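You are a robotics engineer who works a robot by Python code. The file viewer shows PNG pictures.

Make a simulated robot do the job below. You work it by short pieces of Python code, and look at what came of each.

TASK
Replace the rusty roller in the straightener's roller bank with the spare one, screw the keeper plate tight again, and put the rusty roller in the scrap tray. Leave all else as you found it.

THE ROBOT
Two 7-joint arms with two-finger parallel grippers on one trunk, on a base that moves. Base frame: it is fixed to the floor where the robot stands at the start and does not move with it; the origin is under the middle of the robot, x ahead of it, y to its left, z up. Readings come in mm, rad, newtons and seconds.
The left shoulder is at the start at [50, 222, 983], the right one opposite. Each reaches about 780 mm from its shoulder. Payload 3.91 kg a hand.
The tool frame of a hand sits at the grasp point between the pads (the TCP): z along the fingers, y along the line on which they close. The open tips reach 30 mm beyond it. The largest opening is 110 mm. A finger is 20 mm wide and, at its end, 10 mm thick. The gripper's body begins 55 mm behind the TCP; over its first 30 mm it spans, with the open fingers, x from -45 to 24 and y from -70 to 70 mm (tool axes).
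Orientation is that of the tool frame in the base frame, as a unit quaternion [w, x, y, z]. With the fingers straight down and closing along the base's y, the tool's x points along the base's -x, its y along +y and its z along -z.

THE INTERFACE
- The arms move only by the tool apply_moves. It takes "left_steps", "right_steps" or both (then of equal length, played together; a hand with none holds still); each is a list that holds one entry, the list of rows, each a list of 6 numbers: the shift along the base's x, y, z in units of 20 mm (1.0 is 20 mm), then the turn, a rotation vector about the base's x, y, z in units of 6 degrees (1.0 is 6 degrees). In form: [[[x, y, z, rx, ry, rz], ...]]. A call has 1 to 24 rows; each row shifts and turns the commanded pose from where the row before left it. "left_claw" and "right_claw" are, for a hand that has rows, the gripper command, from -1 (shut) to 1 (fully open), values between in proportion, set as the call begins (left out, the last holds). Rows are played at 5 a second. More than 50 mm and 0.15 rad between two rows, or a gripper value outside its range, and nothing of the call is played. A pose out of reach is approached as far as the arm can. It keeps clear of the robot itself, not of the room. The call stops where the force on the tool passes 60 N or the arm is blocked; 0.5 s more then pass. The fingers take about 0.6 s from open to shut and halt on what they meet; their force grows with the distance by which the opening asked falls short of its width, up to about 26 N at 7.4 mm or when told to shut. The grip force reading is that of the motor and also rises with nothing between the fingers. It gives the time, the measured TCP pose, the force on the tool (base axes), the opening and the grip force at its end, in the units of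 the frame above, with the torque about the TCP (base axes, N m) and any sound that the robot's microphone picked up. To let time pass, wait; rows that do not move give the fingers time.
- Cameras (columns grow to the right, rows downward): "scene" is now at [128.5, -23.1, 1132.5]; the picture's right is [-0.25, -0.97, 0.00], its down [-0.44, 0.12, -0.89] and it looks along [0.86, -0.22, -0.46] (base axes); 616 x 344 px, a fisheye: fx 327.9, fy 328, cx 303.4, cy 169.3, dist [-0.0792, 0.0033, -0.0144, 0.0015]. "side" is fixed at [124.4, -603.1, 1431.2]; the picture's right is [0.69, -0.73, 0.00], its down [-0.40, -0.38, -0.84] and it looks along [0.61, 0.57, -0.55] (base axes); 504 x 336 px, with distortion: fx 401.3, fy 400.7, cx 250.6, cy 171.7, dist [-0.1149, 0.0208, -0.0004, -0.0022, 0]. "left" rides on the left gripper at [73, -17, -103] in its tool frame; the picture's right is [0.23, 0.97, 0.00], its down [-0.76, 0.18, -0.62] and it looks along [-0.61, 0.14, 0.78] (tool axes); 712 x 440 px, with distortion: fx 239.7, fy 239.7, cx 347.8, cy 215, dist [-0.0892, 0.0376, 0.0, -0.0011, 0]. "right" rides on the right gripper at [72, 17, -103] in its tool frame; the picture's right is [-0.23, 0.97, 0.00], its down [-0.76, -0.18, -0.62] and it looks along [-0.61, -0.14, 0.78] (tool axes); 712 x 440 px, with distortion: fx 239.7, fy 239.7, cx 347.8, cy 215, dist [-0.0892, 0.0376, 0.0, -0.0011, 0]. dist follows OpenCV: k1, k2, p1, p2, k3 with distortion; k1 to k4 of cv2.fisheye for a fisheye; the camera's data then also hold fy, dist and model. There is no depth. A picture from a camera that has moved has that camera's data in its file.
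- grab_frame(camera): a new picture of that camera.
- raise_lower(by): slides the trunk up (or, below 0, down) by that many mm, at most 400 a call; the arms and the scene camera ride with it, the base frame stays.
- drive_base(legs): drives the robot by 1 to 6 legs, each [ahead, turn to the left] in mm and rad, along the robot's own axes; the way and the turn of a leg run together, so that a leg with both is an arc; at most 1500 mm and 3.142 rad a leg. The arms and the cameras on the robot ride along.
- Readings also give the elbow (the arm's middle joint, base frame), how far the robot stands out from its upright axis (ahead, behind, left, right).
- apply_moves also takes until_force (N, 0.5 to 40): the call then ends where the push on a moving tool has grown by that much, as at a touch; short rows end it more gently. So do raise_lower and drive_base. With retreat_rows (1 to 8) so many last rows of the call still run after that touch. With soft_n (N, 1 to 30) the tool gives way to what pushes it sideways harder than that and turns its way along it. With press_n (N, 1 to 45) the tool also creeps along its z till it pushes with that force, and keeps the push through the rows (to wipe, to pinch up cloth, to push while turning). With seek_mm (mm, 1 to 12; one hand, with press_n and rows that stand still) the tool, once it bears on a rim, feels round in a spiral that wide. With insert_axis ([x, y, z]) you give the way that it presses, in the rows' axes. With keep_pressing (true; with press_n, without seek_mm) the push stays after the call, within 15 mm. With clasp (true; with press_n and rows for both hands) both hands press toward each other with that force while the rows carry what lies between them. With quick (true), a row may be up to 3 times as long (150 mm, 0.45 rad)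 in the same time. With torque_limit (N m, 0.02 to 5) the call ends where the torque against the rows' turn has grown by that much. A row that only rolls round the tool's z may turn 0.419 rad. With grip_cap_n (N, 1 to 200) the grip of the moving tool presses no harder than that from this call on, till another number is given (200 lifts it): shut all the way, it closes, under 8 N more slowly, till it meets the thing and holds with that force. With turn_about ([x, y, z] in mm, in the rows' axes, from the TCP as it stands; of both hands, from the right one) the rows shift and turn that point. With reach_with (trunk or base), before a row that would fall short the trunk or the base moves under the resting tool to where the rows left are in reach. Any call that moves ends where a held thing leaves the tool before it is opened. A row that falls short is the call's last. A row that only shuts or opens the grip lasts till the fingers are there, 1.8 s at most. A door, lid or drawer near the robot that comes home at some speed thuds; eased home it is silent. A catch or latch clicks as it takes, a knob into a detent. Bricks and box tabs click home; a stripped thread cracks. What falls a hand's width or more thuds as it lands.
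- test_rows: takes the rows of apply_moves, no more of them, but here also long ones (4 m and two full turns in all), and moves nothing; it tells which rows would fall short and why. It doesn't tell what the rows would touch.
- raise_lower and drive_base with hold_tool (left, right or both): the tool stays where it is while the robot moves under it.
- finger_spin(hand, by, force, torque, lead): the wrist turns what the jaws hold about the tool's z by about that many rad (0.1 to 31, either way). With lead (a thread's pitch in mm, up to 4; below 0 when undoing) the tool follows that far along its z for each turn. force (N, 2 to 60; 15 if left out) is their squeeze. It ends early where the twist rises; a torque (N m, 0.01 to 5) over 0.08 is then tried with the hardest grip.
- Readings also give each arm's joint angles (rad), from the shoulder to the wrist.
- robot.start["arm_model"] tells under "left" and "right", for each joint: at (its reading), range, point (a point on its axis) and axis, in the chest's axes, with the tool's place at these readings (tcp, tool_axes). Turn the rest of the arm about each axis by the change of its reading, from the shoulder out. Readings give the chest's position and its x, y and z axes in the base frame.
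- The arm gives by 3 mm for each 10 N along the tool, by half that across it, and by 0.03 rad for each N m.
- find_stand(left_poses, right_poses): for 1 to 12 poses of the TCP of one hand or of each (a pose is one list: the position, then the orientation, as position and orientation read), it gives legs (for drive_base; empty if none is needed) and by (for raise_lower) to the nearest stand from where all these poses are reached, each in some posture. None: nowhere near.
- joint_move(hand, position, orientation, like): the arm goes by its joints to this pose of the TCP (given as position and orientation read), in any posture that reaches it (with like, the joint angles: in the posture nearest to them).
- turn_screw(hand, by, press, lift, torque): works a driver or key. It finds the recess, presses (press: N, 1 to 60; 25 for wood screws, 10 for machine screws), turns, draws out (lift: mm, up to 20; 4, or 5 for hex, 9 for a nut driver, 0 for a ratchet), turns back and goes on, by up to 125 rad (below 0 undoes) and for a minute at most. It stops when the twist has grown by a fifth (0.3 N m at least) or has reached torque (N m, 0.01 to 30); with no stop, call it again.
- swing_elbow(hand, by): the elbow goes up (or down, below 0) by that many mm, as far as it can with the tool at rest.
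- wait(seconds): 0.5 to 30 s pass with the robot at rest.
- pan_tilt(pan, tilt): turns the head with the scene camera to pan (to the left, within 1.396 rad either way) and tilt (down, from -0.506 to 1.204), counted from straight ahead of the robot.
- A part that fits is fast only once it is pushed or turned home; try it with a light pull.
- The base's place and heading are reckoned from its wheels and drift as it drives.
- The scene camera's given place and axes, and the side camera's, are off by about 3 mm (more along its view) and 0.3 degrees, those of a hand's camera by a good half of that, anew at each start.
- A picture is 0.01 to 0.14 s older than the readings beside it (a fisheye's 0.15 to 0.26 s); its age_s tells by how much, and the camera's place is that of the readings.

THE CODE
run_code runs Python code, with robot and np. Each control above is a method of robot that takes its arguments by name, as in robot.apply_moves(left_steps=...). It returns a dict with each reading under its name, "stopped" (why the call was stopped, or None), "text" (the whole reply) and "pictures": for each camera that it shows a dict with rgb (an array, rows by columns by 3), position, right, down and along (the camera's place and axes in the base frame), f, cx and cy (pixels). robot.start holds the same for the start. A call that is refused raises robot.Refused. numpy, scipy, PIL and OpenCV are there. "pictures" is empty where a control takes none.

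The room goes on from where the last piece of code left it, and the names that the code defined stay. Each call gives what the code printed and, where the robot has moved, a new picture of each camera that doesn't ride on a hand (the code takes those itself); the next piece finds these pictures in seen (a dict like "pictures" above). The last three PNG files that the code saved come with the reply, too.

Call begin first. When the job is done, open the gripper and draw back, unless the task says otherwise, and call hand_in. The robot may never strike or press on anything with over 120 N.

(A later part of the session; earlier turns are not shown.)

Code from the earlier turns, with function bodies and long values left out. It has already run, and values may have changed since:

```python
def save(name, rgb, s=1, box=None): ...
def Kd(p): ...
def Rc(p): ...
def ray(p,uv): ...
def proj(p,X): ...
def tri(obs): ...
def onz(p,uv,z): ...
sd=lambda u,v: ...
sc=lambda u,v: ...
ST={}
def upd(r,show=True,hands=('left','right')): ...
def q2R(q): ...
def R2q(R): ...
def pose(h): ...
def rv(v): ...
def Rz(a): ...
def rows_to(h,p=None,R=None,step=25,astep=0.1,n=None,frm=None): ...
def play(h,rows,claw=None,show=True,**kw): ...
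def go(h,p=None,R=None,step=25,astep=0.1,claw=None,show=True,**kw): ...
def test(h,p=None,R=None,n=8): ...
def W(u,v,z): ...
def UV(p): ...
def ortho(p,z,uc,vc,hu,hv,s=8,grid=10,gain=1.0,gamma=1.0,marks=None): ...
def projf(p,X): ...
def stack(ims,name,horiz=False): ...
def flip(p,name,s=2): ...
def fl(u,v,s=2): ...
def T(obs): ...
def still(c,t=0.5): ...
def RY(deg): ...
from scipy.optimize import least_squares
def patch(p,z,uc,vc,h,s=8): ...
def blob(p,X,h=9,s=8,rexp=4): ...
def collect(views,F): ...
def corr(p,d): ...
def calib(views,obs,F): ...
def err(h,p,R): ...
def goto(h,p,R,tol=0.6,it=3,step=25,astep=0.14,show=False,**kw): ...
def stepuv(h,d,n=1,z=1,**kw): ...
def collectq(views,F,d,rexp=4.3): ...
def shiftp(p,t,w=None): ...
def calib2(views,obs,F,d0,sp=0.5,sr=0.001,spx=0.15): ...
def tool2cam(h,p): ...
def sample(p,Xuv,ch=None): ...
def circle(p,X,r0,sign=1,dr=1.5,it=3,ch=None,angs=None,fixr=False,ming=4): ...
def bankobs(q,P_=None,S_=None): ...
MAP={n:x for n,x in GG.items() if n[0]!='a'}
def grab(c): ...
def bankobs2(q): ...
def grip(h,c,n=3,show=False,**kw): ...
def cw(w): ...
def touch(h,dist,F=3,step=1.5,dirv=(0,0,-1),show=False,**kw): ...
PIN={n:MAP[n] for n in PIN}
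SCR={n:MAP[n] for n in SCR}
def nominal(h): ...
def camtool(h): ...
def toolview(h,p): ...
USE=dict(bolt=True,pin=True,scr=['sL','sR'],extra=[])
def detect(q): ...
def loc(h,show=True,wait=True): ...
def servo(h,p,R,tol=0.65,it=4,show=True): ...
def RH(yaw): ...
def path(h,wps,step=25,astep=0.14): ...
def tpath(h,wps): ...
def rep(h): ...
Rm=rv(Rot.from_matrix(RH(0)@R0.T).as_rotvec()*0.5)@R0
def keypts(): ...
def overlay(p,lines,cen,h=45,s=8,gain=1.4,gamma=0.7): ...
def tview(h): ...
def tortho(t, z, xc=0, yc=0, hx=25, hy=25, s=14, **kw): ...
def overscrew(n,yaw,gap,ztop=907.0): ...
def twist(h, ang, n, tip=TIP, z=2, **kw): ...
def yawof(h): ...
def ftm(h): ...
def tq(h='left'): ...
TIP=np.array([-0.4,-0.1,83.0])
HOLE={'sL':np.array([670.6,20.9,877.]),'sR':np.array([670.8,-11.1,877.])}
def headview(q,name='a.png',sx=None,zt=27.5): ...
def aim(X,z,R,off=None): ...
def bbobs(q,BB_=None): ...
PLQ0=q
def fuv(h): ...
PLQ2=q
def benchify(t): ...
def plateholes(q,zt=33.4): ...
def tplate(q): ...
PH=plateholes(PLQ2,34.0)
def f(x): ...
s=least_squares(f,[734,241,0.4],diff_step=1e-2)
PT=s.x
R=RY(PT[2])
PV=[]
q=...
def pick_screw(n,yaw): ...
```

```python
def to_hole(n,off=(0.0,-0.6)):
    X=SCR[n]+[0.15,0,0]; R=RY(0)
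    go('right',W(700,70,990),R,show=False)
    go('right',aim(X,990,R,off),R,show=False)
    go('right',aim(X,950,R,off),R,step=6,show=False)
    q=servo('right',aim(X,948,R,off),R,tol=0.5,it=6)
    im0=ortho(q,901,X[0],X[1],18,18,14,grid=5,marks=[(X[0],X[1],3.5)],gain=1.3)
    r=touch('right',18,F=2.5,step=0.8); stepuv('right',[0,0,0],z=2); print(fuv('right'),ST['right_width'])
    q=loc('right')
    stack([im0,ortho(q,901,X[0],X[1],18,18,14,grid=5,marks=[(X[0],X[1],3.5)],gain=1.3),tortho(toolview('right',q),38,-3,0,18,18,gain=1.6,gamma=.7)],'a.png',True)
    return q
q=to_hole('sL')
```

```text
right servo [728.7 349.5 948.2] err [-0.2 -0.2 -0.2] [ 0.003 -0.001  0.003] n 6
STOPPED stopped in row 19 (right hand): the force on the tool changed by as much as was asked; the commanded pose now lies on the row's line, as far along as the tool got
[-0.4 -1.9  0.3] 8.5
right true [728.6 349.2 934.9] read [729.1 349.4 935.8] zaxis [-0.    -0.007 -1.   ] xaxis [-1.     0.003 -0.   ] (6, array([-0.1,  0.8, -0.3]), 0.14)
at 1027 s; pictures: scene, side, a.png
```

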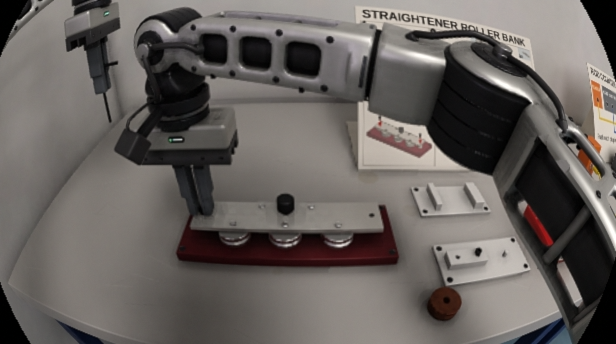

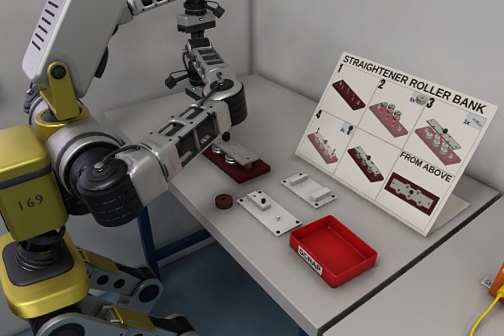

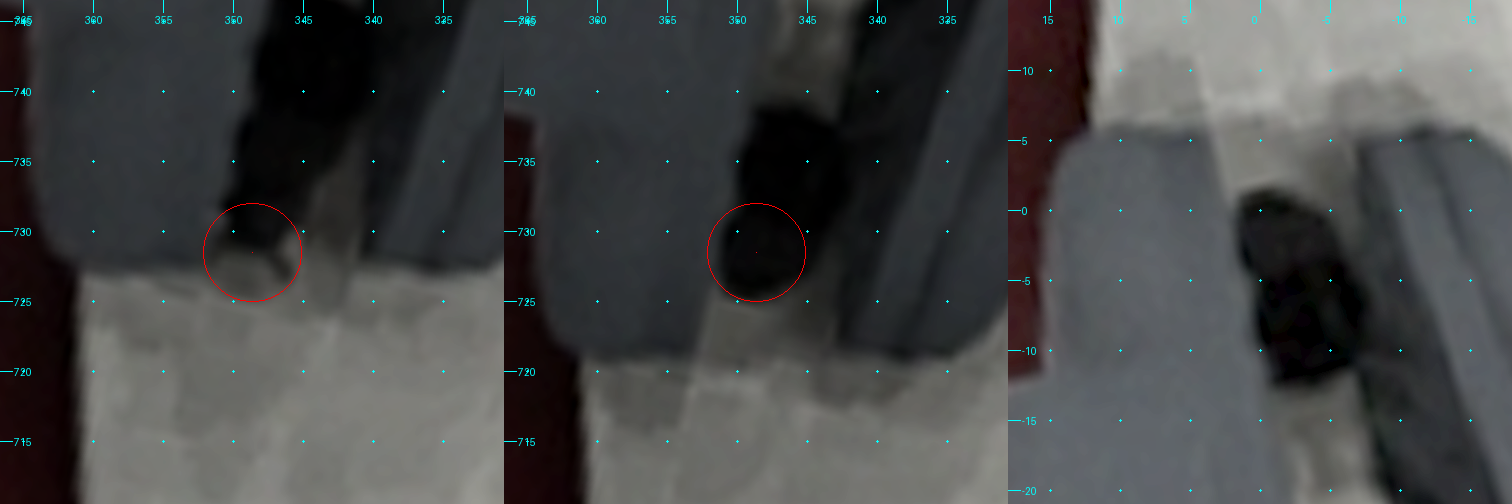

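```python
def start_thread():
    rows=[[0,0,0,0,0,float(-4.6/20/np.radians(6))]]*20+[[0]*6]*2
    r=play('right',rows,press_n=3,torque_limit=0.2); print(fuv('right'),yawof('right'))
    return loc('right')
stepuv('right',[0,-0.6,0],z=2); print(fuv('right'))
q=start_thread()
r=touch('right',3,F=3,step=0.5,dirv=(0,0,1)); print(UV(pose('right')[0]),r['right_ft_force'])
q=loc('right'); tortho(toolview('right',q),27,0,0,18,18,gain=1.8,gamma=.7).save('a.png')
```

```text
[ 0.2 -0.7  0.4]
r p [780.1, 212.4, 933.6] q [0.002, -0.679, 0.734, -0.001] F [0.2, -0.3, 2.8] T [0.03, 0.02, 0.02] w 8.5 g 25.6
   {'time_s': 1032.4, "right joints allow a turn about the tool's z of": [0.349, -5.76]}
[ 0.  -0.2  2.8] 95.9
right true [727.8 348.7 934.1] read [729.1 349.4 933.6] zaxis [ 0.005 -0.    -1.   ] xaxis [ 0.104 -0.995  0.001] (4, array([-0.2,  0.2,  0.2]), 0.13)
[729.1 349.4 933.6] [-0.1, 0.0, -2.8]
right true [727.8 348.7 934.2] read [729.1 349.4 933.7] zaxis [ 0.005 -0.    -1.   ] xaxis [ 0.104 -0.995  0.001] (4, array([-0.2,  0.2,  0.3]), 0.13)
at 1035 s; pictures: scene, side, a.png
```

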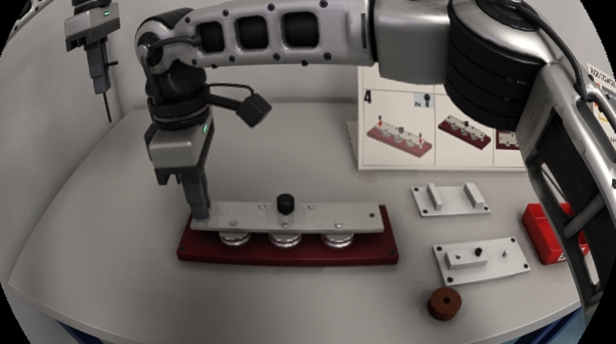

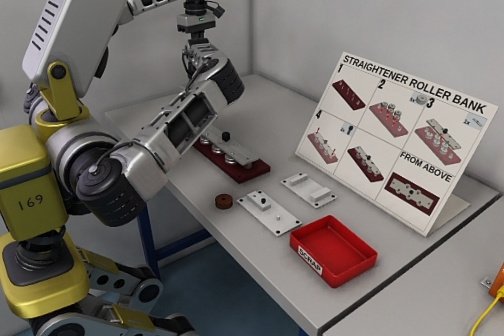

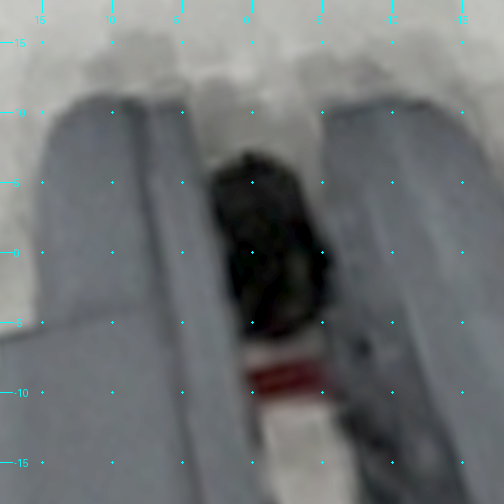

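```python
def run_down(n,z0):
    X=SCR[n]
    stepuv('right',[0,0,-1],z=1); grip('right',cw(17),3)
    R=RY(-130); go('right',aim(X,z0,R,(0,-0.3)),R,astep=0.14,show=False)
    R=RY(0); go('right',aim(X,z0,R,(0,-0.3)),R,astep=0.14,show=False)
    q=servo('right',aim(X,z0,R,(0,-0.3)),R,tol=0.55,it=4)
    for k in range(3):
        r=robot.finger_spin(hand='right',by=14,force=15,lead=1.0); upd(r,hands=('right',)); q=loc('right')
        if r['stopped']: break
        R=RY(yawof('right')); q=servo('right',aim(X,max(q['TP'][2],932.3),R,(0,-0.3)),R,tol=0.6,it=2)
    return q
q=run_down('sL',936.0)
headview(q,zt=q['TP'][2]-904)
```

```text
right servo [728.2 348.9 936.2] err [ 0.2  0.1 -0.2] [-0.001 -0.003  0.001] n 3
r p [780.2, 211.4, 933.6] q [0.001, 0.724, 0.69, -0.002] F [0.0, -0.2, 0.2] T [0.01, 0.01, 0.03] w 16.2 g 0.0
   {'time_s': 1090.8, 'fingers rolled': 13.998, 'strokes': 6}
right true [728.6 348.6 935.2] read [729.4 348.4 933.6] zaxis [ 0.    -0.006 -1.   ] xaxis [-0.132  0.991 -0.006] (2, array([-0.8,  0. , -0.6]), 0.1)
right servo [728.7 348.7 935.5] err [-0.  -0.  -0.3] [ 0.006  0.    -0.   ] n 0
r p [781.6, 212.7, 933.5] q [0.006, 0.999, 0.036, -0.001] F [0.3, -0.1, -0.1] T [-0.03, 0.04, 0.01] w 15.6 g 0.0
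   {'time_s': 1135.6, 'fingers rolled': 13.998, 'strokes': 6}
right true [728.9 348.5 933.3] read [730.5 349.9 933.5] zaxis [ 0.002 -0.009 -1.   ] xaxis [ 0.968  0.25  -0.   ] (6, array([-0.1,  0.4, -0.7]), 0.09)
right servo [728.8 348.3 933. ] err [-0.3  0.1  0.2] [0.001 0.    0.   ] n 1
r p [780.7, 212.8, 932.4] q [0.0, 1.0, -0.006, 0.002] F [-0.6, 0.0, -0.6] T [0.03, 0.03, -0.02] w 16.1 g 0.1
   {'stopped': 'it turns too hard, or the strokes slip, at about 0.15 N m', 'time_s': 1159.8, 'fingers rolled': 2.531, 'strokes': 4}
right true [727.9 348.1 933.2] read [729.6 350.  932.4] zaxis [ 0.004  0.001 -1.   ] xaxis [0.986 0.168 0.004] (6, array([-0.2,  0.5, -0.2]), 0.04)
at 1160 s; pictures: scene, side, a.png
```

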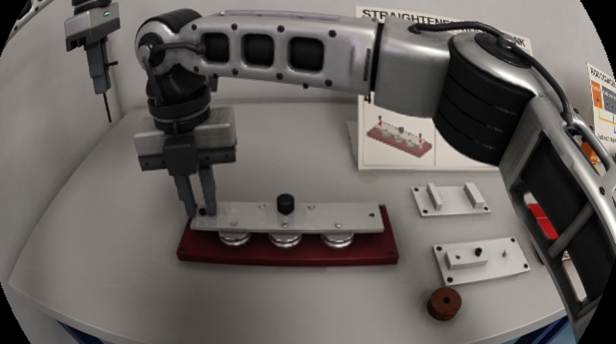

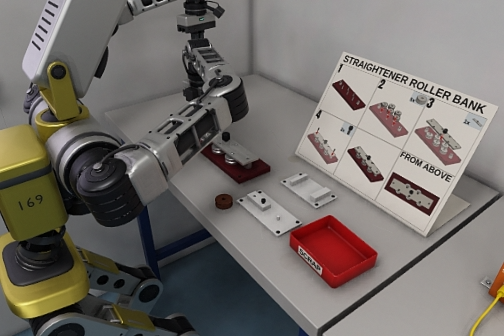

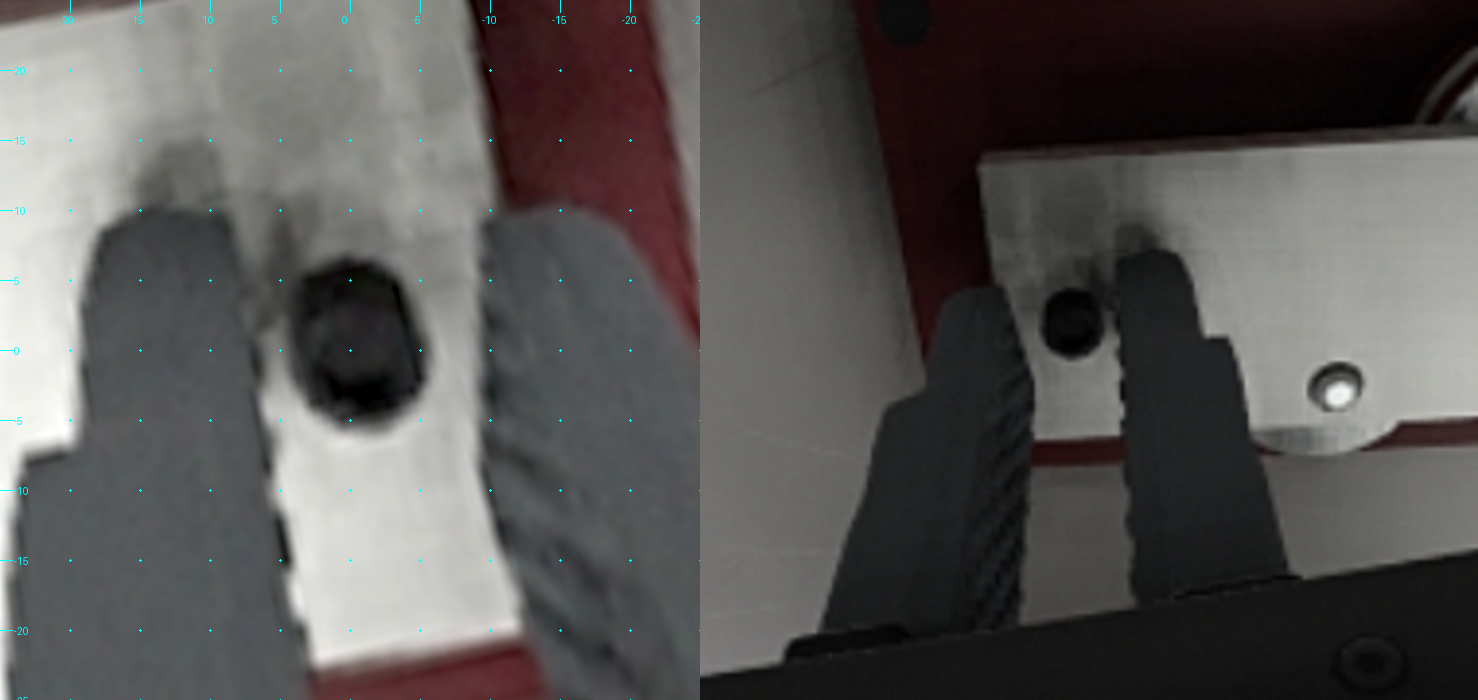

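```python
touch('right',12,F=5,step=2,dirv=(0,0,1)); stepuv('right',[0,0,50],n=4)
go('right',W(720,200,995),RY(-120),astep=0.14,show=False)
go('right',W(690,20,990),RY(-62),astep=0.14,show=False)
qs,zp=pick_screw('sR',-62)
```

```text
right servo [671.  -11.  920.9] err [0.3 0.2 0.1] [-0.     0.001 -0.004] n 4
STOPPED stopped in row 15 (right hand): the force on the tool changed by as much as was asked; the commanded pose now lies on the row's line, as far along as the tool got
right true [670.5 -10.2 908.1] read [671.2  -9.8 907.8] zaxis [-0.001  0.001 -1.   ] xaxis [-0.473  0.881  0.002] (4, array([ 0.6,  0.1, -0.1]), 0.06)
right servo [671.6 -11.2 909. ] err [-0.3  0.4  0. ] [-0.001  0.001 -0.004] n 1
8.7 26.0 [0.1 0.2 0.1]
right true [671.6 -11.2 909. ] read [671.9 -11.6 908.6] zaxis [ 0.001  0.001 -1.   ] xaxis [-0.473  0.881  0.   ] (4, array([-0. , -0.7, -0.2]), 0.02)
right true [699.   69.5 973.7] read [700.   69.2 974. ] zaxis [-0.005  0.002 -1.   ] xaxis [-1.     0.005  0.005] (8, array([-0.2, -0.3,  0.2]), 0.06)
at 1188 s; pictures: scene, side, a.png
```

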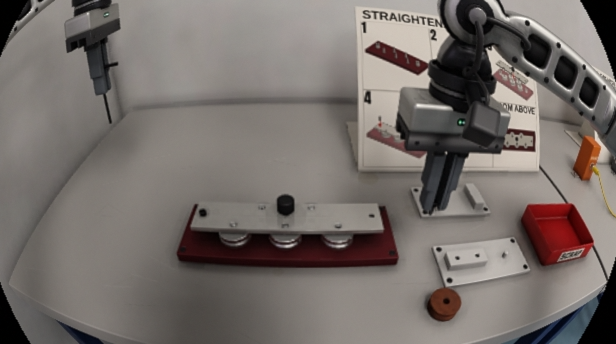

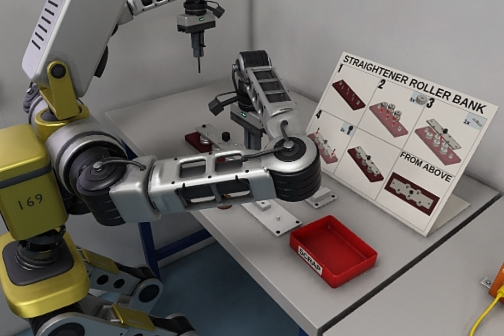

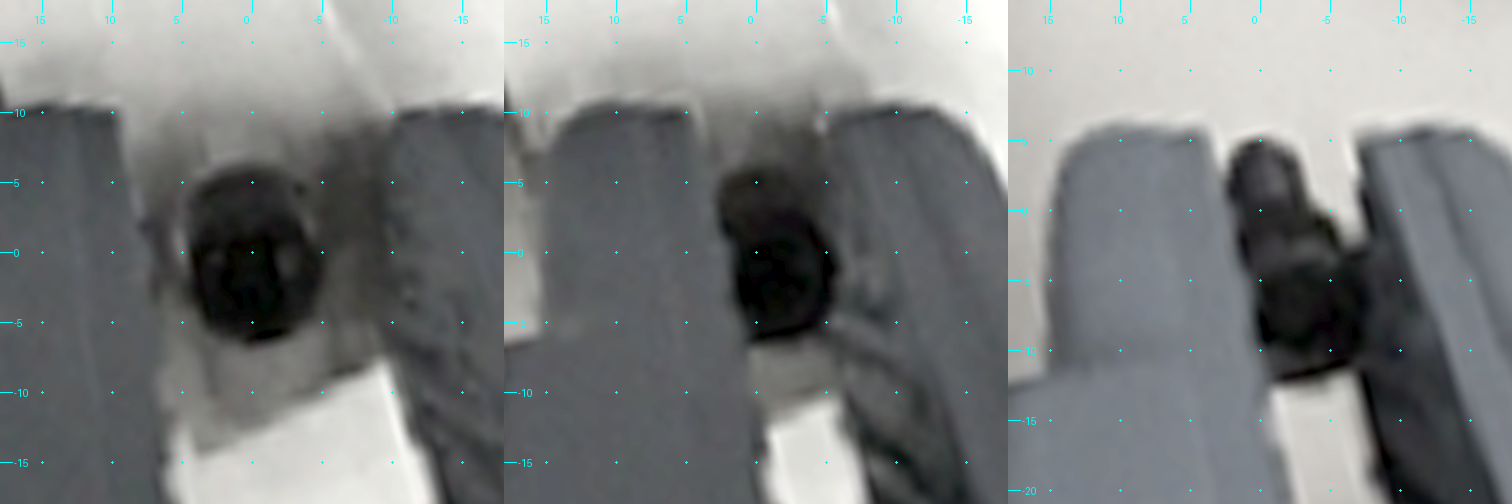

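```python
q=to_hole('sR',off=(0.8,-0.6))
```

```text
right servo [731.3 133.3 948.8] err [-0.4 -0.3 -0.8] [-0.002 -0.001 -0.004] n 6
STOPPED stopped in row 20 (right hand): the force on the tool changed by as much as was asked; the commanded pose now lies on the row's line, as far along as the tool got
[-0.3 -0.5  0.3] 8.6
right true [730.7 132.8 934.7] read [732.  132.5 934.3] zaxis [-0.003  0.001 -1.   ] xaxis [-1.    -0.004  0.003] (10, array([ 0.4, -0.2, -0.2]), 0.09)
at 1204 s; pictures: scene, side, a.png
```

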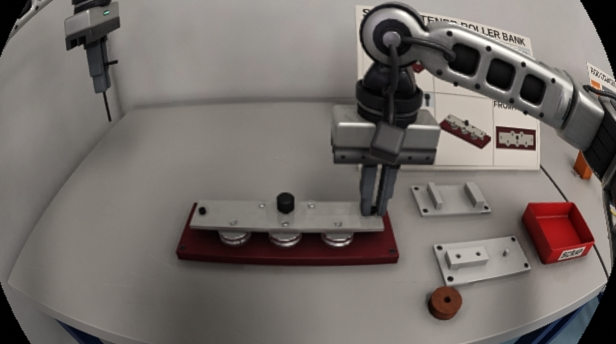

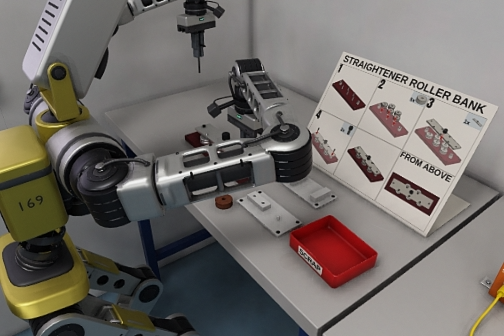

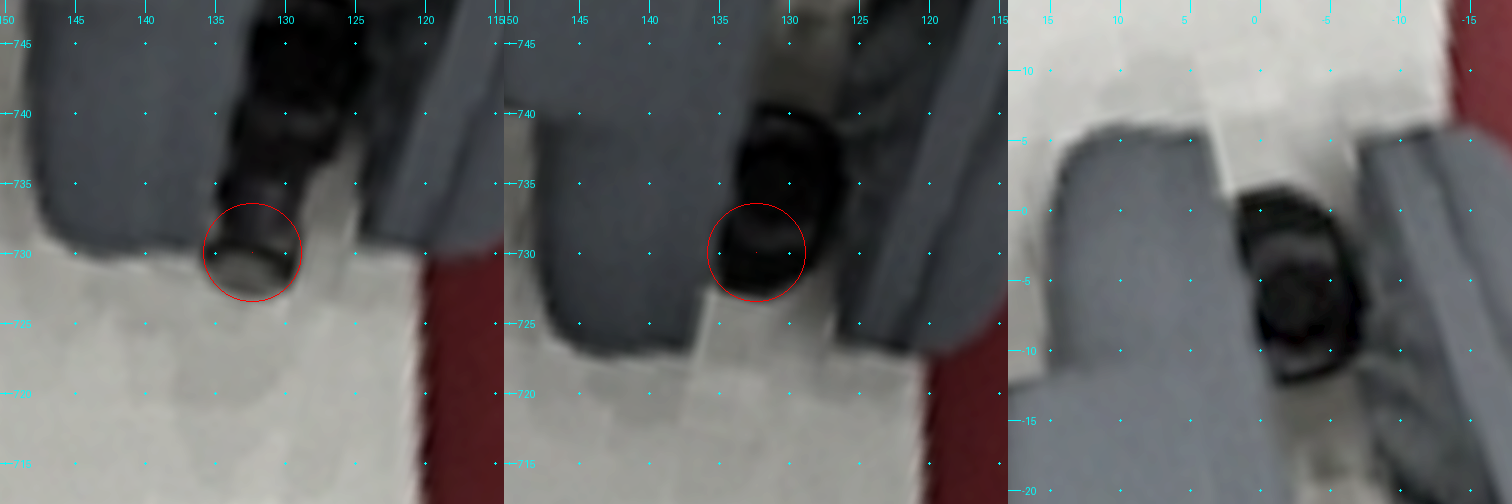

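```python
rows=[[0,0,0,0,0,float(-4.6/20/np.radians(6))]]*20+[[0]*6]*2
r=play('right',rows,press_n=3,torque_limit=0.2,turn_about=[float(x) for x in pose('right')[1]@np.array([0.7,0,0])]); print(fuv('right'),yawof('right'))
q=loc('right')
r=touch('right',3,F=3,step=0.5,dirv=(0,0,1)); print(UV(pose('right')[0]),r['right_ft_force'])
q2=loc('right'); caught=(q2['TP'][2]-q['TP'][2]<1.0) and r['right_ft_force'][2]<-1.5
print('caught',caught)
if caught:
    q=run_down('sR',936.0); headview(q,zt=q['TP'][2]-904)
```

```text
r p [743.0, -1.3, 933.5] q [0.002, -0.681, 0.732, -0.001] F [-1.1, -1.7, 3.2] T [-0.04, -0.03, -0.01] w 8.6 g 25.8
   {'time_s': 1209.0, "right joints allow a turn about the tool's z of": [0.349, -5.585]}
[-1.1 -2.6  3. ] 96.2
right true [729.3 133.  933.6] read [731.1 132.6 933.5] zaxis [ 0.003  0.    -1.   ] xaxis [ 0.111 -0.994  0.   ] (2, array([ 1.1, -0.5, -0.5]), 0.06)
STOPPED stopped in row 6 (right hand): the force on the tool changed by as much as was asked; the commanded pose now lies on the row's line, as far along as the tool got
[731.1 132.6 933.5] [0.0, -0.9, -0.5]
right true [729.3 133.1 933.8] read [731.1 132.6 933.5] zaxis [ 0.002 -0.002 -1.   ] xaxis [ 0.117 -0.993  0.002] (2, array([-1., -0., -1.]), 0.11)
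caught False
at 1212 s; pictures: scene, side
```

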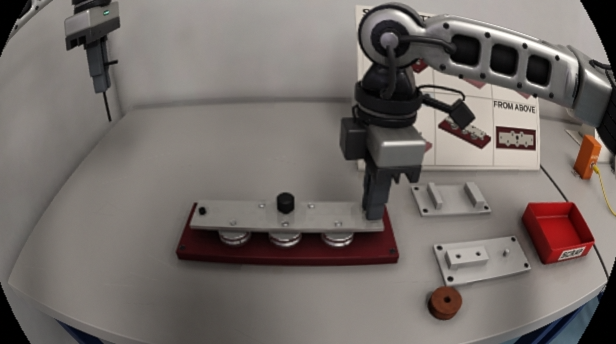

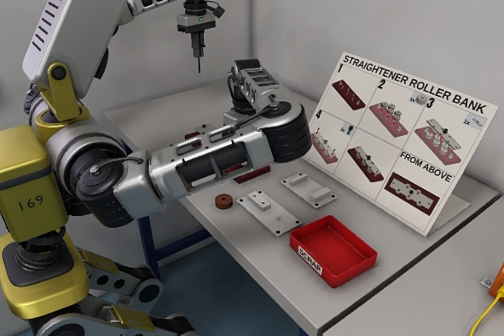

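```python
stepuv('right',[0,0,1.2],z=3); f_=fuv('right'); print(f_); q2=loc('right')
if f_[2]<-1.5 and q2['TP'][2]<934.6:
    q=run_down('sR',936.0); headview(q,zt=q['TP'][2]-904)
```

```text
[ 0.2 -2.  -2.4]
right true [729.3 133.2 933.4] read [731.1 132.7 933.6] zaxis [ 0.001 -0.003 -1.   ] xaxis [ 0.115 -0.993  0.003] (2, array([0.4, 0. , 0.5]), 0.12)
right servo [729.6 133.5 936.6] err [ 0.4 -0.8 -0.6] [-0.002 -0.     0.   ] n 4
r p [743.1, -1.0, 934.4] q [-0.004, 0.726, 0.687, 0.004] F [-0.3, -0.6, 0.6] T [0.01, 0.01, -0.01] w 17.0 g 0.2
   {'time_s': 1270.1, 'fingers rolled': 13.998, 'strokes': 6}
right true [730.4 132.3 935.5] read [731.1 132.8 934.4] zaxis [-0.003  0.011 -1.   ] xaxis [-0.127  0.992  0.011] (5, array([ 0.5, -1. ,  0.4]), 0.05)
right servo [729.8 132.3 935.3] err [0.5 0.1 0.2] [-0.002 -0.002 -0.001] n 1
r p [742.7, -0.6, 933.3] q [0.0, 0.999, 0.033, -0.008] F [0.4, -1.4, 0.0] T [-0.02, 0.01, 0.02] w 15.5 g 0.1
   {'time_s': 1316.4, 'fingers rolled': 13.998, 'strokes': 6}
right true [729.8 131.9 933.9] read [730.7 133.1 933.3] zaxis [-0.016 -0.002 -1.   ] xaxis [ 0.969  0.246 -0.016] (8, array([ 0.1, -0.7,  0.2]), 0.08)
right servo [730.3 132.1 933.7] err [-0.3  0.   0.2] [ 0.001  0.001 -0.   ] n 2
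r p [742.7, -0.7, 931.0] q [0.003, 0.776, -0.631, 0.003] F [-1.0, 0.5, -0.6] T [0.04, -0.01, 0.03] w 16.2 g 0.0
   {'time_s': 1363.2, 'fingers rolled': 13.998, 'strokes': 6}
right true [729.3 132.3 933. ] read [730.7 133.  931. ] zaxis [ 0.005 -0.011 -1.   ] xaxis [ 0.376 -0.926  0.012] (4, array([ 0.5,  0.3, -0.3]), 0.09)
right servo [728.9 132.5 933.7] err [ 0.8 -0.2 -0.7] [ 0.003  0.004 -0.   ] n 2
at 1367 s; pictures: scene, side, a.png
```

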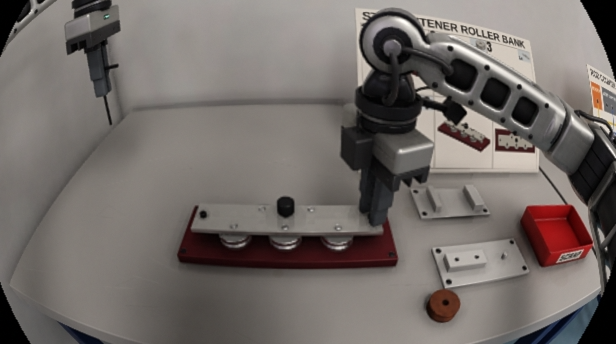

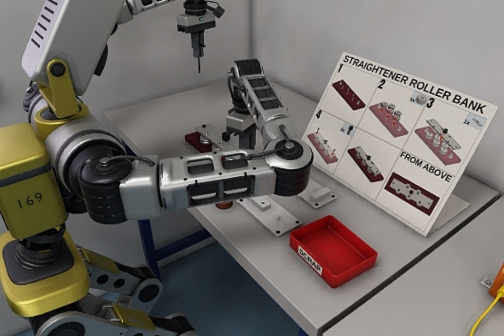

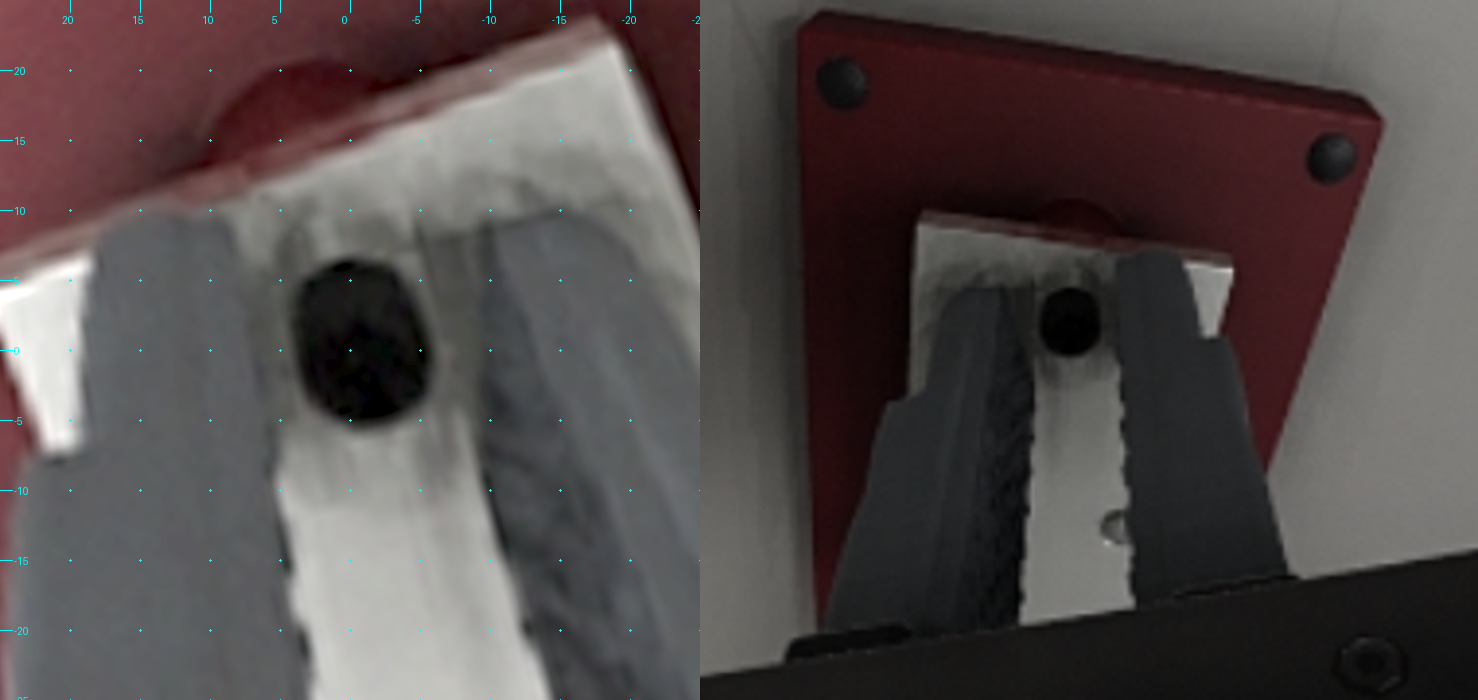

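```python
touch('right',12,F=5,step=2,dirv=(0,0,1)); stepuv('right',[0,0,50],n=4)
go('right',W(690,60,1030),RY(-240),astep=0.14,show=False); rep('right')
grip('right',cw(24),2)
go('right',W(680,100,1030),Rm,astep=0.12,show=False)
go('right',W(680,150,1030),RH(0),astep=0.12,show=False);rep('right')
go('left',W(740,420,1090),RY(50),astep=0.14,show=False)
go('left',W(680,233,1080),RY(0),astep=0.14,show=False); rep('left'); rep('right')
go('right',W(680,185,1030),RH(0),step=10,show=False);rep('right')
def keyinR():
    pl,Rl=pose('left'); pr,Rr=pose('right')
    pts=np.array([TIP,[TIP[0]+0.5,0,30]])@Rl.T+pl
    return ((pts-pr)@Rr).round(1)
print(keyinR())
tr=tview('right'); tl=tview('left')
stack([overlay(tr,[keyinR()],keyinR().mean(0),h=60,s=6),tortho(tl,50,0,-15,25,30,s=12,gain=1.3)],'a.png',True)
```

```text
right [ 690.1   57.7 1029.4] elbow [ 569.2 -191.6 1140.3] [2.014, 0.752, -1.51, 1.852, -1.14, 1.817, 2.227] w 16.2 F [-0.2, -0.3, -0.5] chest [ 301.9  213.5 1038.5]
right [ 679.7  149.1 1031.8] elbow [ 502.4 -264.4  990.8] [1.183, 1.108, -1.145, 2.105, -0.333, 0.616, 1.84] w 24.1 F [0.7, 0.7, 0.4] chest [ 301.8  213.5 1038.5]
left [ 680.   230.8 1078.9] elbow [ 592.2  501.5 1205. ] [2.169, 0.264, -1.56, 1.525, -0.993, 1.749, -1.84] w 4.5 F [-1.4, -0.4, -0.2] chest [ 302.4  213.9 1040.2]
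right [ 679.5  149.  1031.8] elbow [ 503.1 -263.6  992.4] [1.183, 1.11, -1.145, 2.105, -0.333, 0.618, 1.84] w 24.1 F [0.5, -0.3, 0.8] chest [ 302.4  213.9 1040.2]
right [ 678.7  185.6 1030.9] elbow [ 529.3 -244.   985. ] [1.227, 1.005, -1.206, 2.112, -0.396, 0.51, 1.885] w 24.1 F [-0.5, 0.0, -0.2] chest [ 302.3  213.8 1040.2]
[[ 34.9  -1.7  45.2]
 [-18.1  -1.2  45.5]]
at 1381 s; pictures: scene, side, a.png
```

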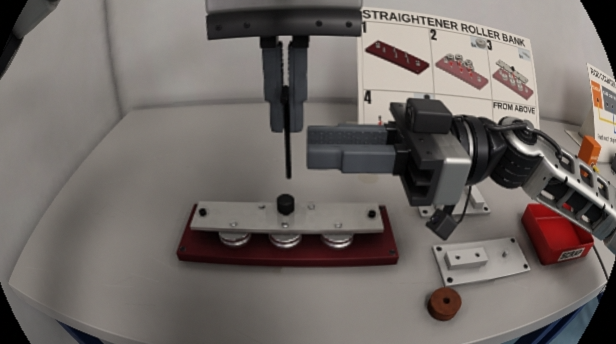

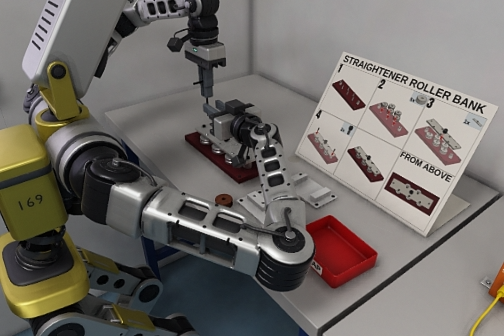

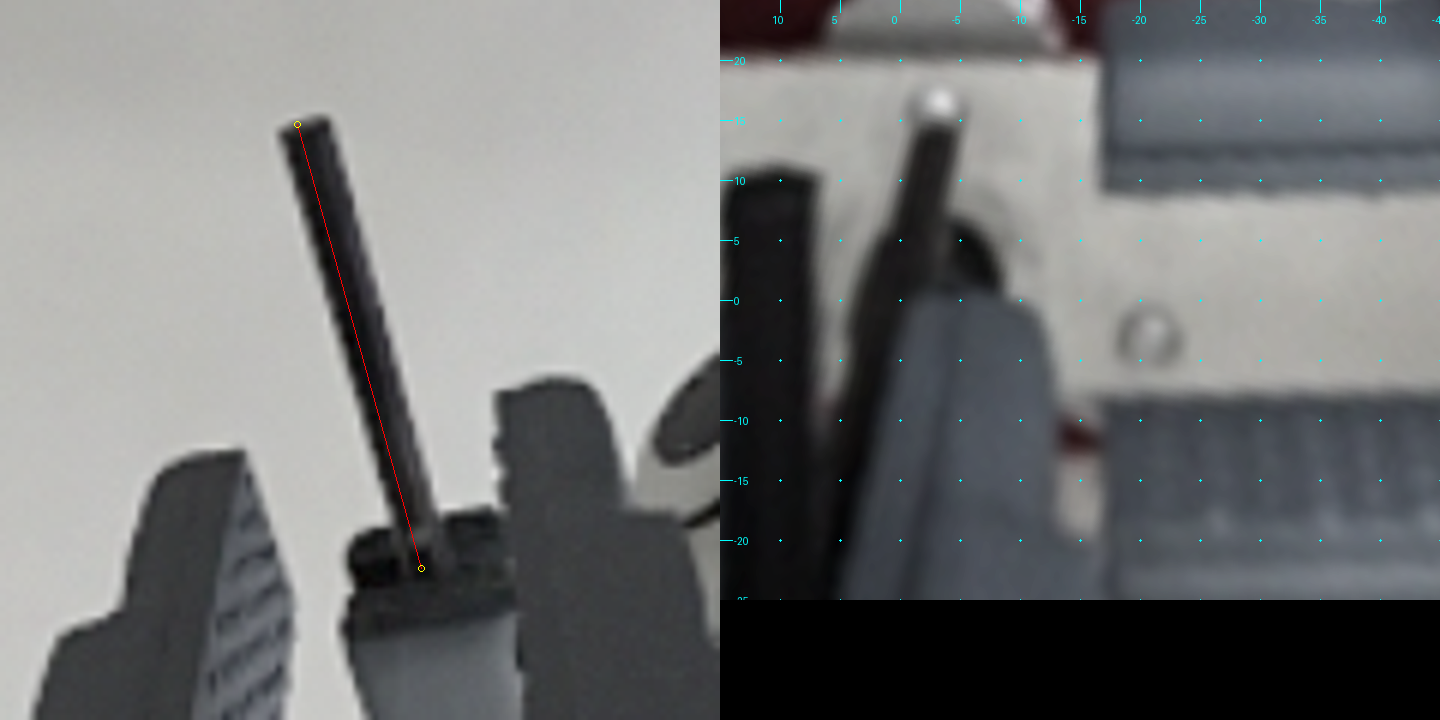

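```python
stepuv('right',[0,0,-1.5],z=1)
stepuv('right',[0,24,0],n=8,until_force=3); grip('right',cw(13),3); print(keyinR())
def keyviews():
    tr=tview('right'); tl=tview('left')
    stack([tortho(tr,22,15,0,25,20,s=14,gain=1.3),tortho(tl,42,0,0,25,20,s=14,gain=1.3),tortho(tl,-7.8,15,0,25,20,s=14,gain=1.3)],'a.png',True)
keyviews()
```

```text
[[ 32.9  -0.8  21.7]
 [-20.1  -0.3  22. ]]
at 1386 s; pictures: scene, side, a.png
```

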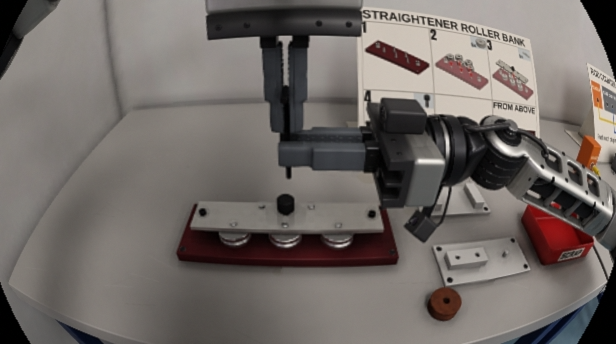

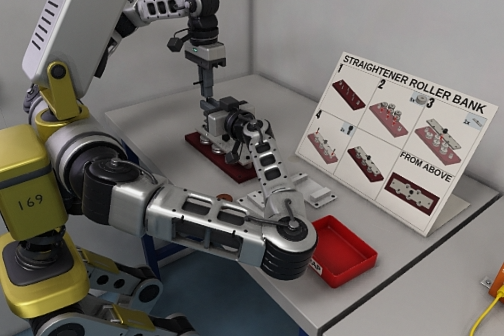

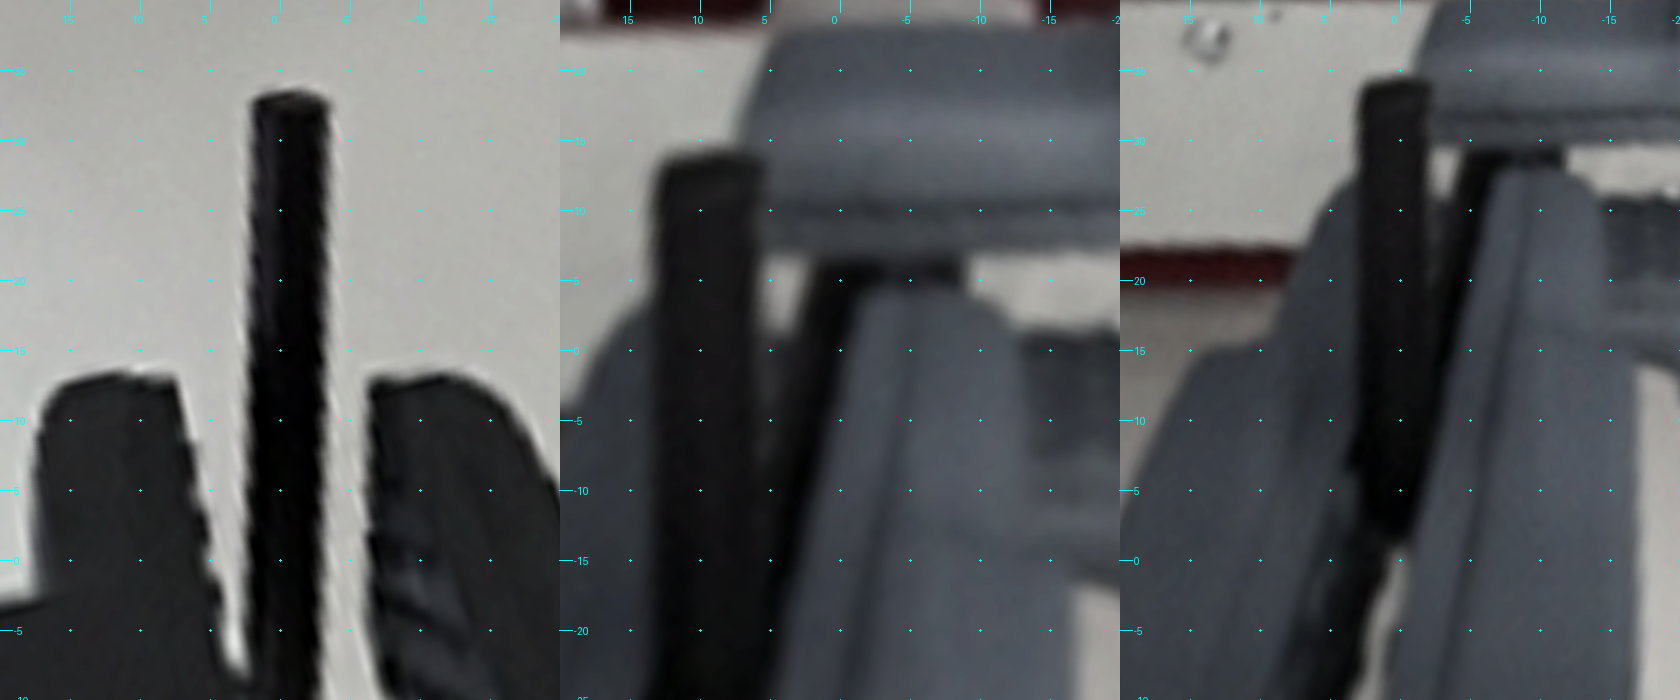

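```python
r=grip('right',-1,5,grip_cap_n=200); upd(r)
if 3<r['right_width']<6.5 and r['right_grasp_force']>20:
    grip('left',cw(13),3); stepuv('left',[-5,0,0],n=3,z=2)
    keyviews(); rep('left')
```

```text
l p [710.6, 105.0, 1079.0] q [0.0, 0.089, 0.996, -0.002] F [1.4, 0.2, 1.1] T [0.06, 0.18, -0.01] w 4.5 g 25.9
r p [706.0, 83.4, 1028.9] q [0.545, -0.455, 0.541, 0.451] F [-0.8, -0.1, -0.8] T [-0.06, -0.24, -0.01] w 4.4 g 25.9
   {'time_s': 1387.4, "right joints allow a turn about the tool's z of": [2.443, -5.585]}
left [ 676.4  232.5 1079.5] elbow [ 586.7  503.  1205.2] [2.173, 0.272, -1.553, 1.543, -0.986, 1.749, -1.826] w 12.6 F [-0.4, -0.5, 0.1] chest [ 302.3  213.8 1040.2]
at 1391 s; pictures: scene, side, a.png
```

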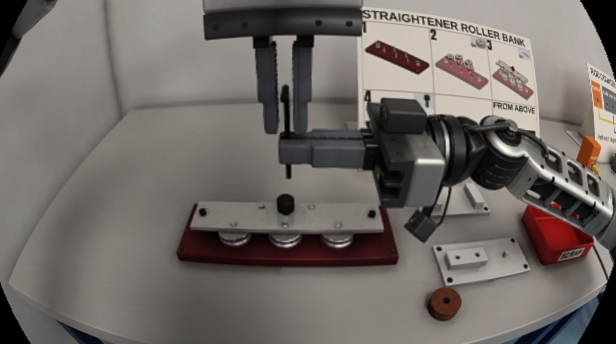

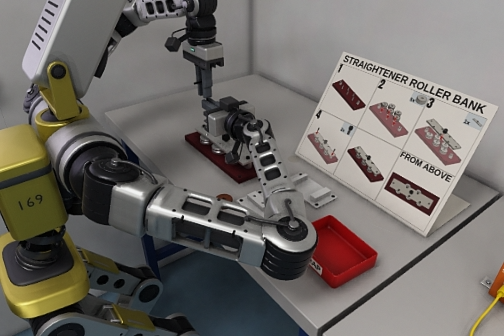

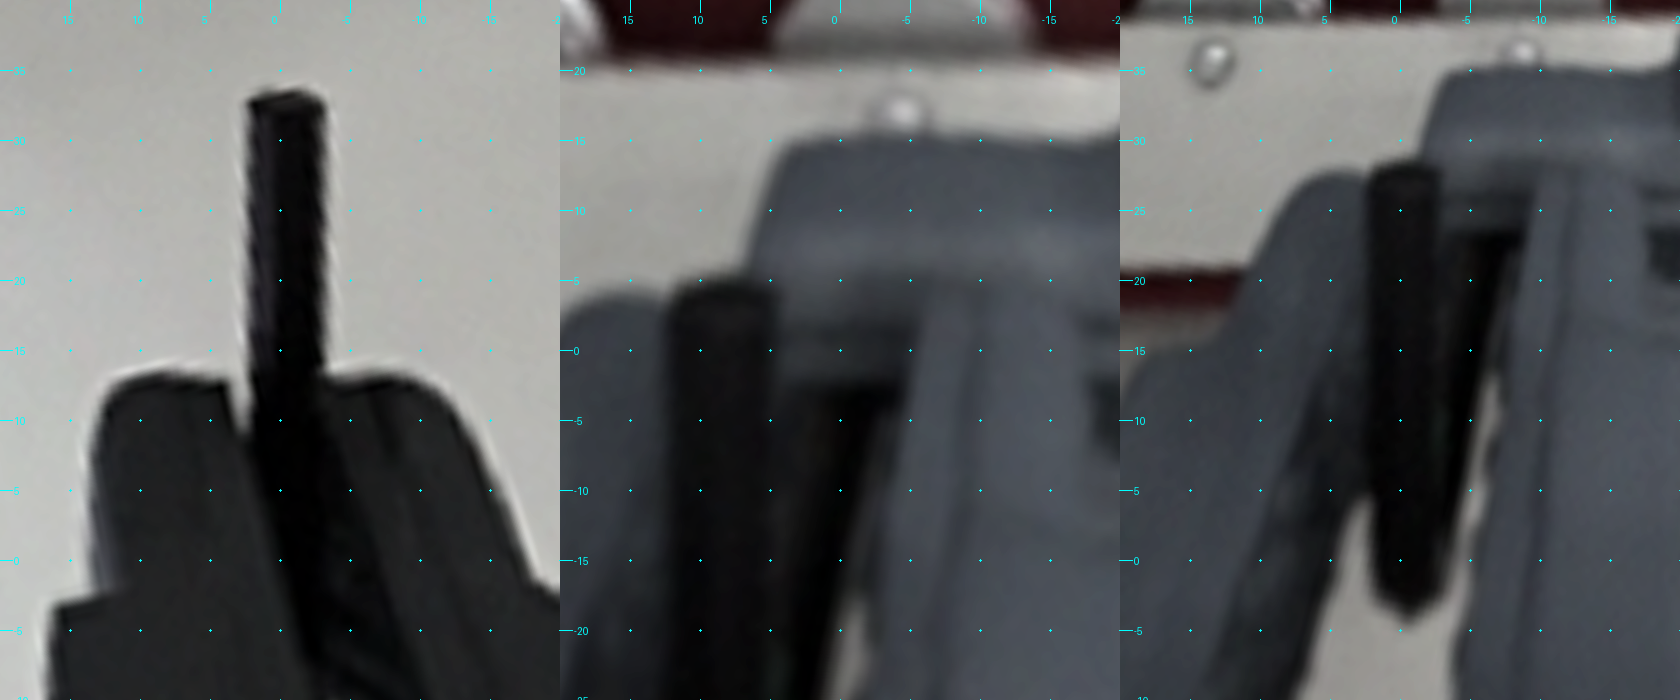

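```python
r=grip('left',-1,5); upd(r)
if 3<r['left_width']<6.5 and r['left_grasp_force']>20:
    grip('right',cw(24),4); stepuv('right',[0,-25,0],n=4)
    tr=tview('right'); KR2=tr; print(keyinR())
    im0=tortho(tr,47,5,0,35,20,s=10,gain=1.3)
    stepuv('right',[0,-40,0],n=3)
    go('right',W(670,20,1040),Rm,astep=0.12,show=False)
    go('right',W(660,-60,1040),RY(-240),astep=0.12,show=False)
    go('right',W(660,-130,1040),RY(-90),astep=0.14,show=False); rep('right')
    go('left',W(690,330,1040),RY(200),astep=0.14,show=False) if False else None
    go('left',W(700,330,1050),RY(100),astep=0.14,show=False)
    go('left',W(728,348,1030),RY(200),astep=0.14,show=False); rep('left')
    USE.update(scr=['sL','sR']); q=loc('left'); t=toolview('left',q)
    stack([im0,tortho(t,-7.8,15,0,25,20),tortho(t,83,0,0,25,20)],'a.png',True)
```

```text
l p [707.2, 106.8, 1079.6] q [0.0, 0.089, 0.996, -0.003] F [0.1, -1.0, -0.6] T [-0.12, 0.02, -0.02] w 4.8 g 25.9
r p [706.2, 83.4, 1028.9] q [0.545, -0.451, 0.541, 0.454] F [0.1, -0.3, 0.4] T [0.1, 0.01, 0.0] w 4.5 g 26.2
   {'time_s': 1391.9, "left joints allow a turn about the tool's z of": [1.222, -5.411]}
[[ 32.2   3.8  47. ]
 [-20.8   4.3  47.6]]
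right [ 658.9 -130.4 1040.7] elbow [ 452.7 -282.4 1103.5] [2.185, 1.26, -1.627, 1.878, -1.211, 2.014, -0.862] w 23.5 F [-0.3, 0.3, -0.1] chest [ 302.   213.4 1038.2]
left [ 729.3  346.7 1030.3] elbow [ 529.6  553.3 1247.9] [2.471, 0.44, -2.213, 1.634, -0.778, 1.421, 1.192] w 4.8 F [0.2, -0.1, 0.6] chest [ 302.   213.5 1039.5]
left true [ 727.4  346.4 1030.2] read [ 729.5  346.9 1030.1] zaxis [-0.005 -0.002 -1.   ] xaxis [ 0.938  0.346 -0.006] (9, array([-1.2,  0.3,  1. ]), 0.14)
at 1410 s; pictures: scene, side, a.png
```

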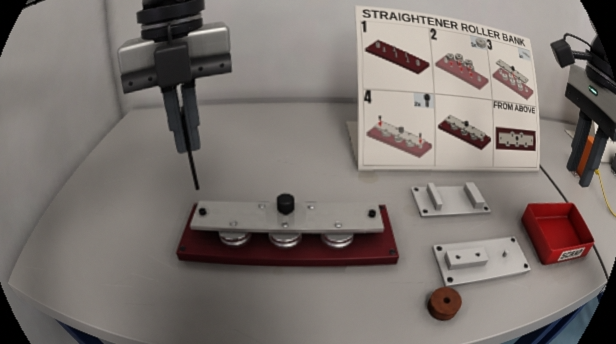

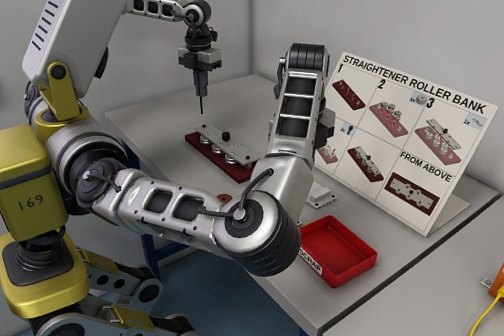

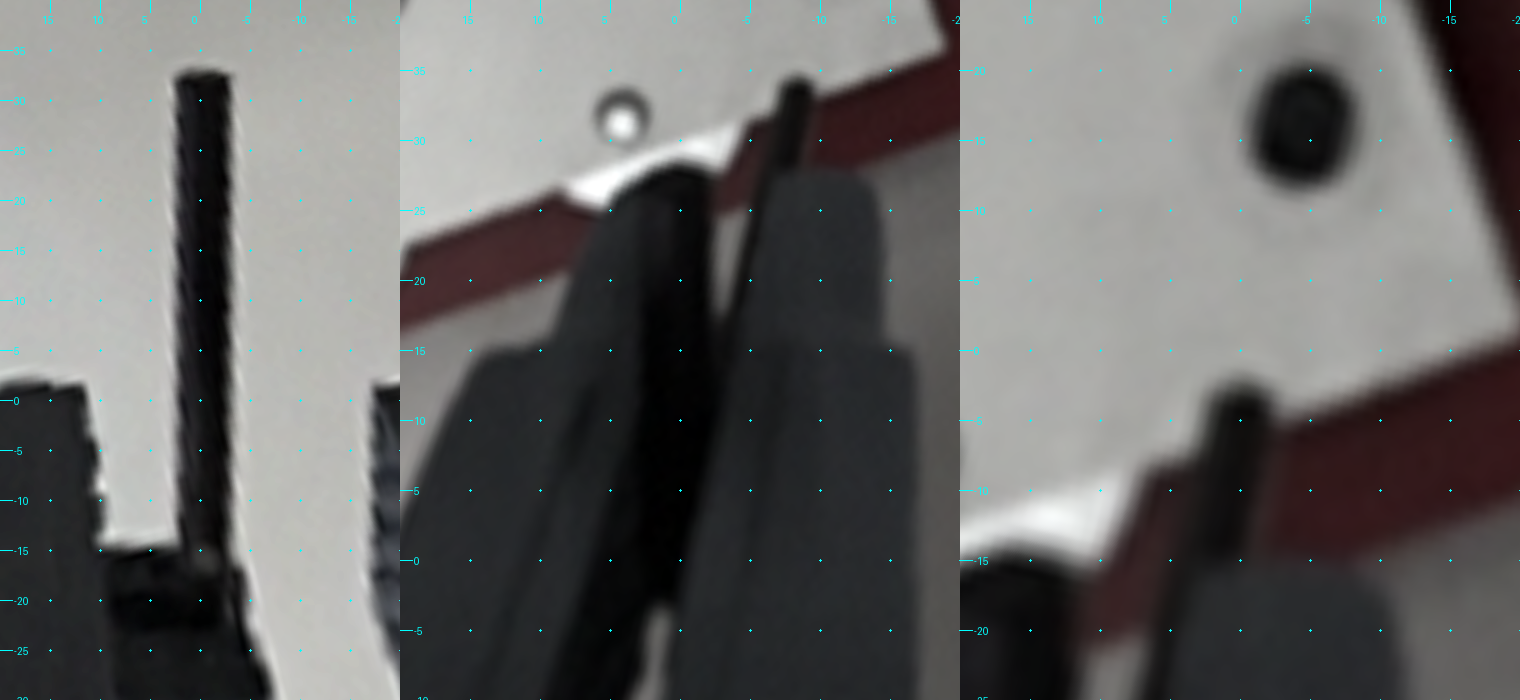

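```python
TIP=np.array([-4.8,-0.1,83.0])
def seat_key(n,yaw):
    USE.update(scr=['sL','sR'],bolt=True)
    p,R=overscrew(n,yaw,40); go('left',p,R,astep=0.14,show=False)
    p,R=overscrew(n,yaw,24); go('left',p,R,step=6,show=False)
    q=servo('left',p,R,tol=0.5,it=6)
    USE.update(scr=[k for k in SCR if k!=n])
    stepuv('left',[0,0,-18],n=4)
    r=touch('left',14,F=3,step=0.7); q=loc('left'); print('tip',UV(q['TP']+q['TR']@TIP)); return q
q=seat_key('sR',230); rep('left')
t=toolview('left',q); stack([tortho(t,-7.8,15,0,25,20),tortho(t,83,0,0,25,20)],'a.png',True)
```

```text
left servo [ 733.3  136.3 1013.8] err [-0.2 -0.3  0.2] [ 0.002 -0.001 -0.001] n 2
STOPPED stopped in row 13 (left hand): the force on the tool changed by as much as was asked; the commanded pose now lies on the row's line, as far along as the tool got
left true [733.  136.6 990.8] read [733.9 137.6 989.7] zaxis [ 0.003 -0.003 -1.   ] xaxis [ 0.641  0.767 -0.001] (4, array([-1.2,  0.1,  0.8]), 0.21)
tip [730.1 132.7 907.8]
left [733.9 137.6 989.7] elbow [ 569.2  371.3 1223.6] [2.318, -0.182, -2.155, 1.192, -0.595, 1.34, 1.871] w 4.8 F [0.5, 0.3, 1.1] chest [ 302.   213.5 1039.5]
at 1421 s; pictures: scene, side, a.png
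```

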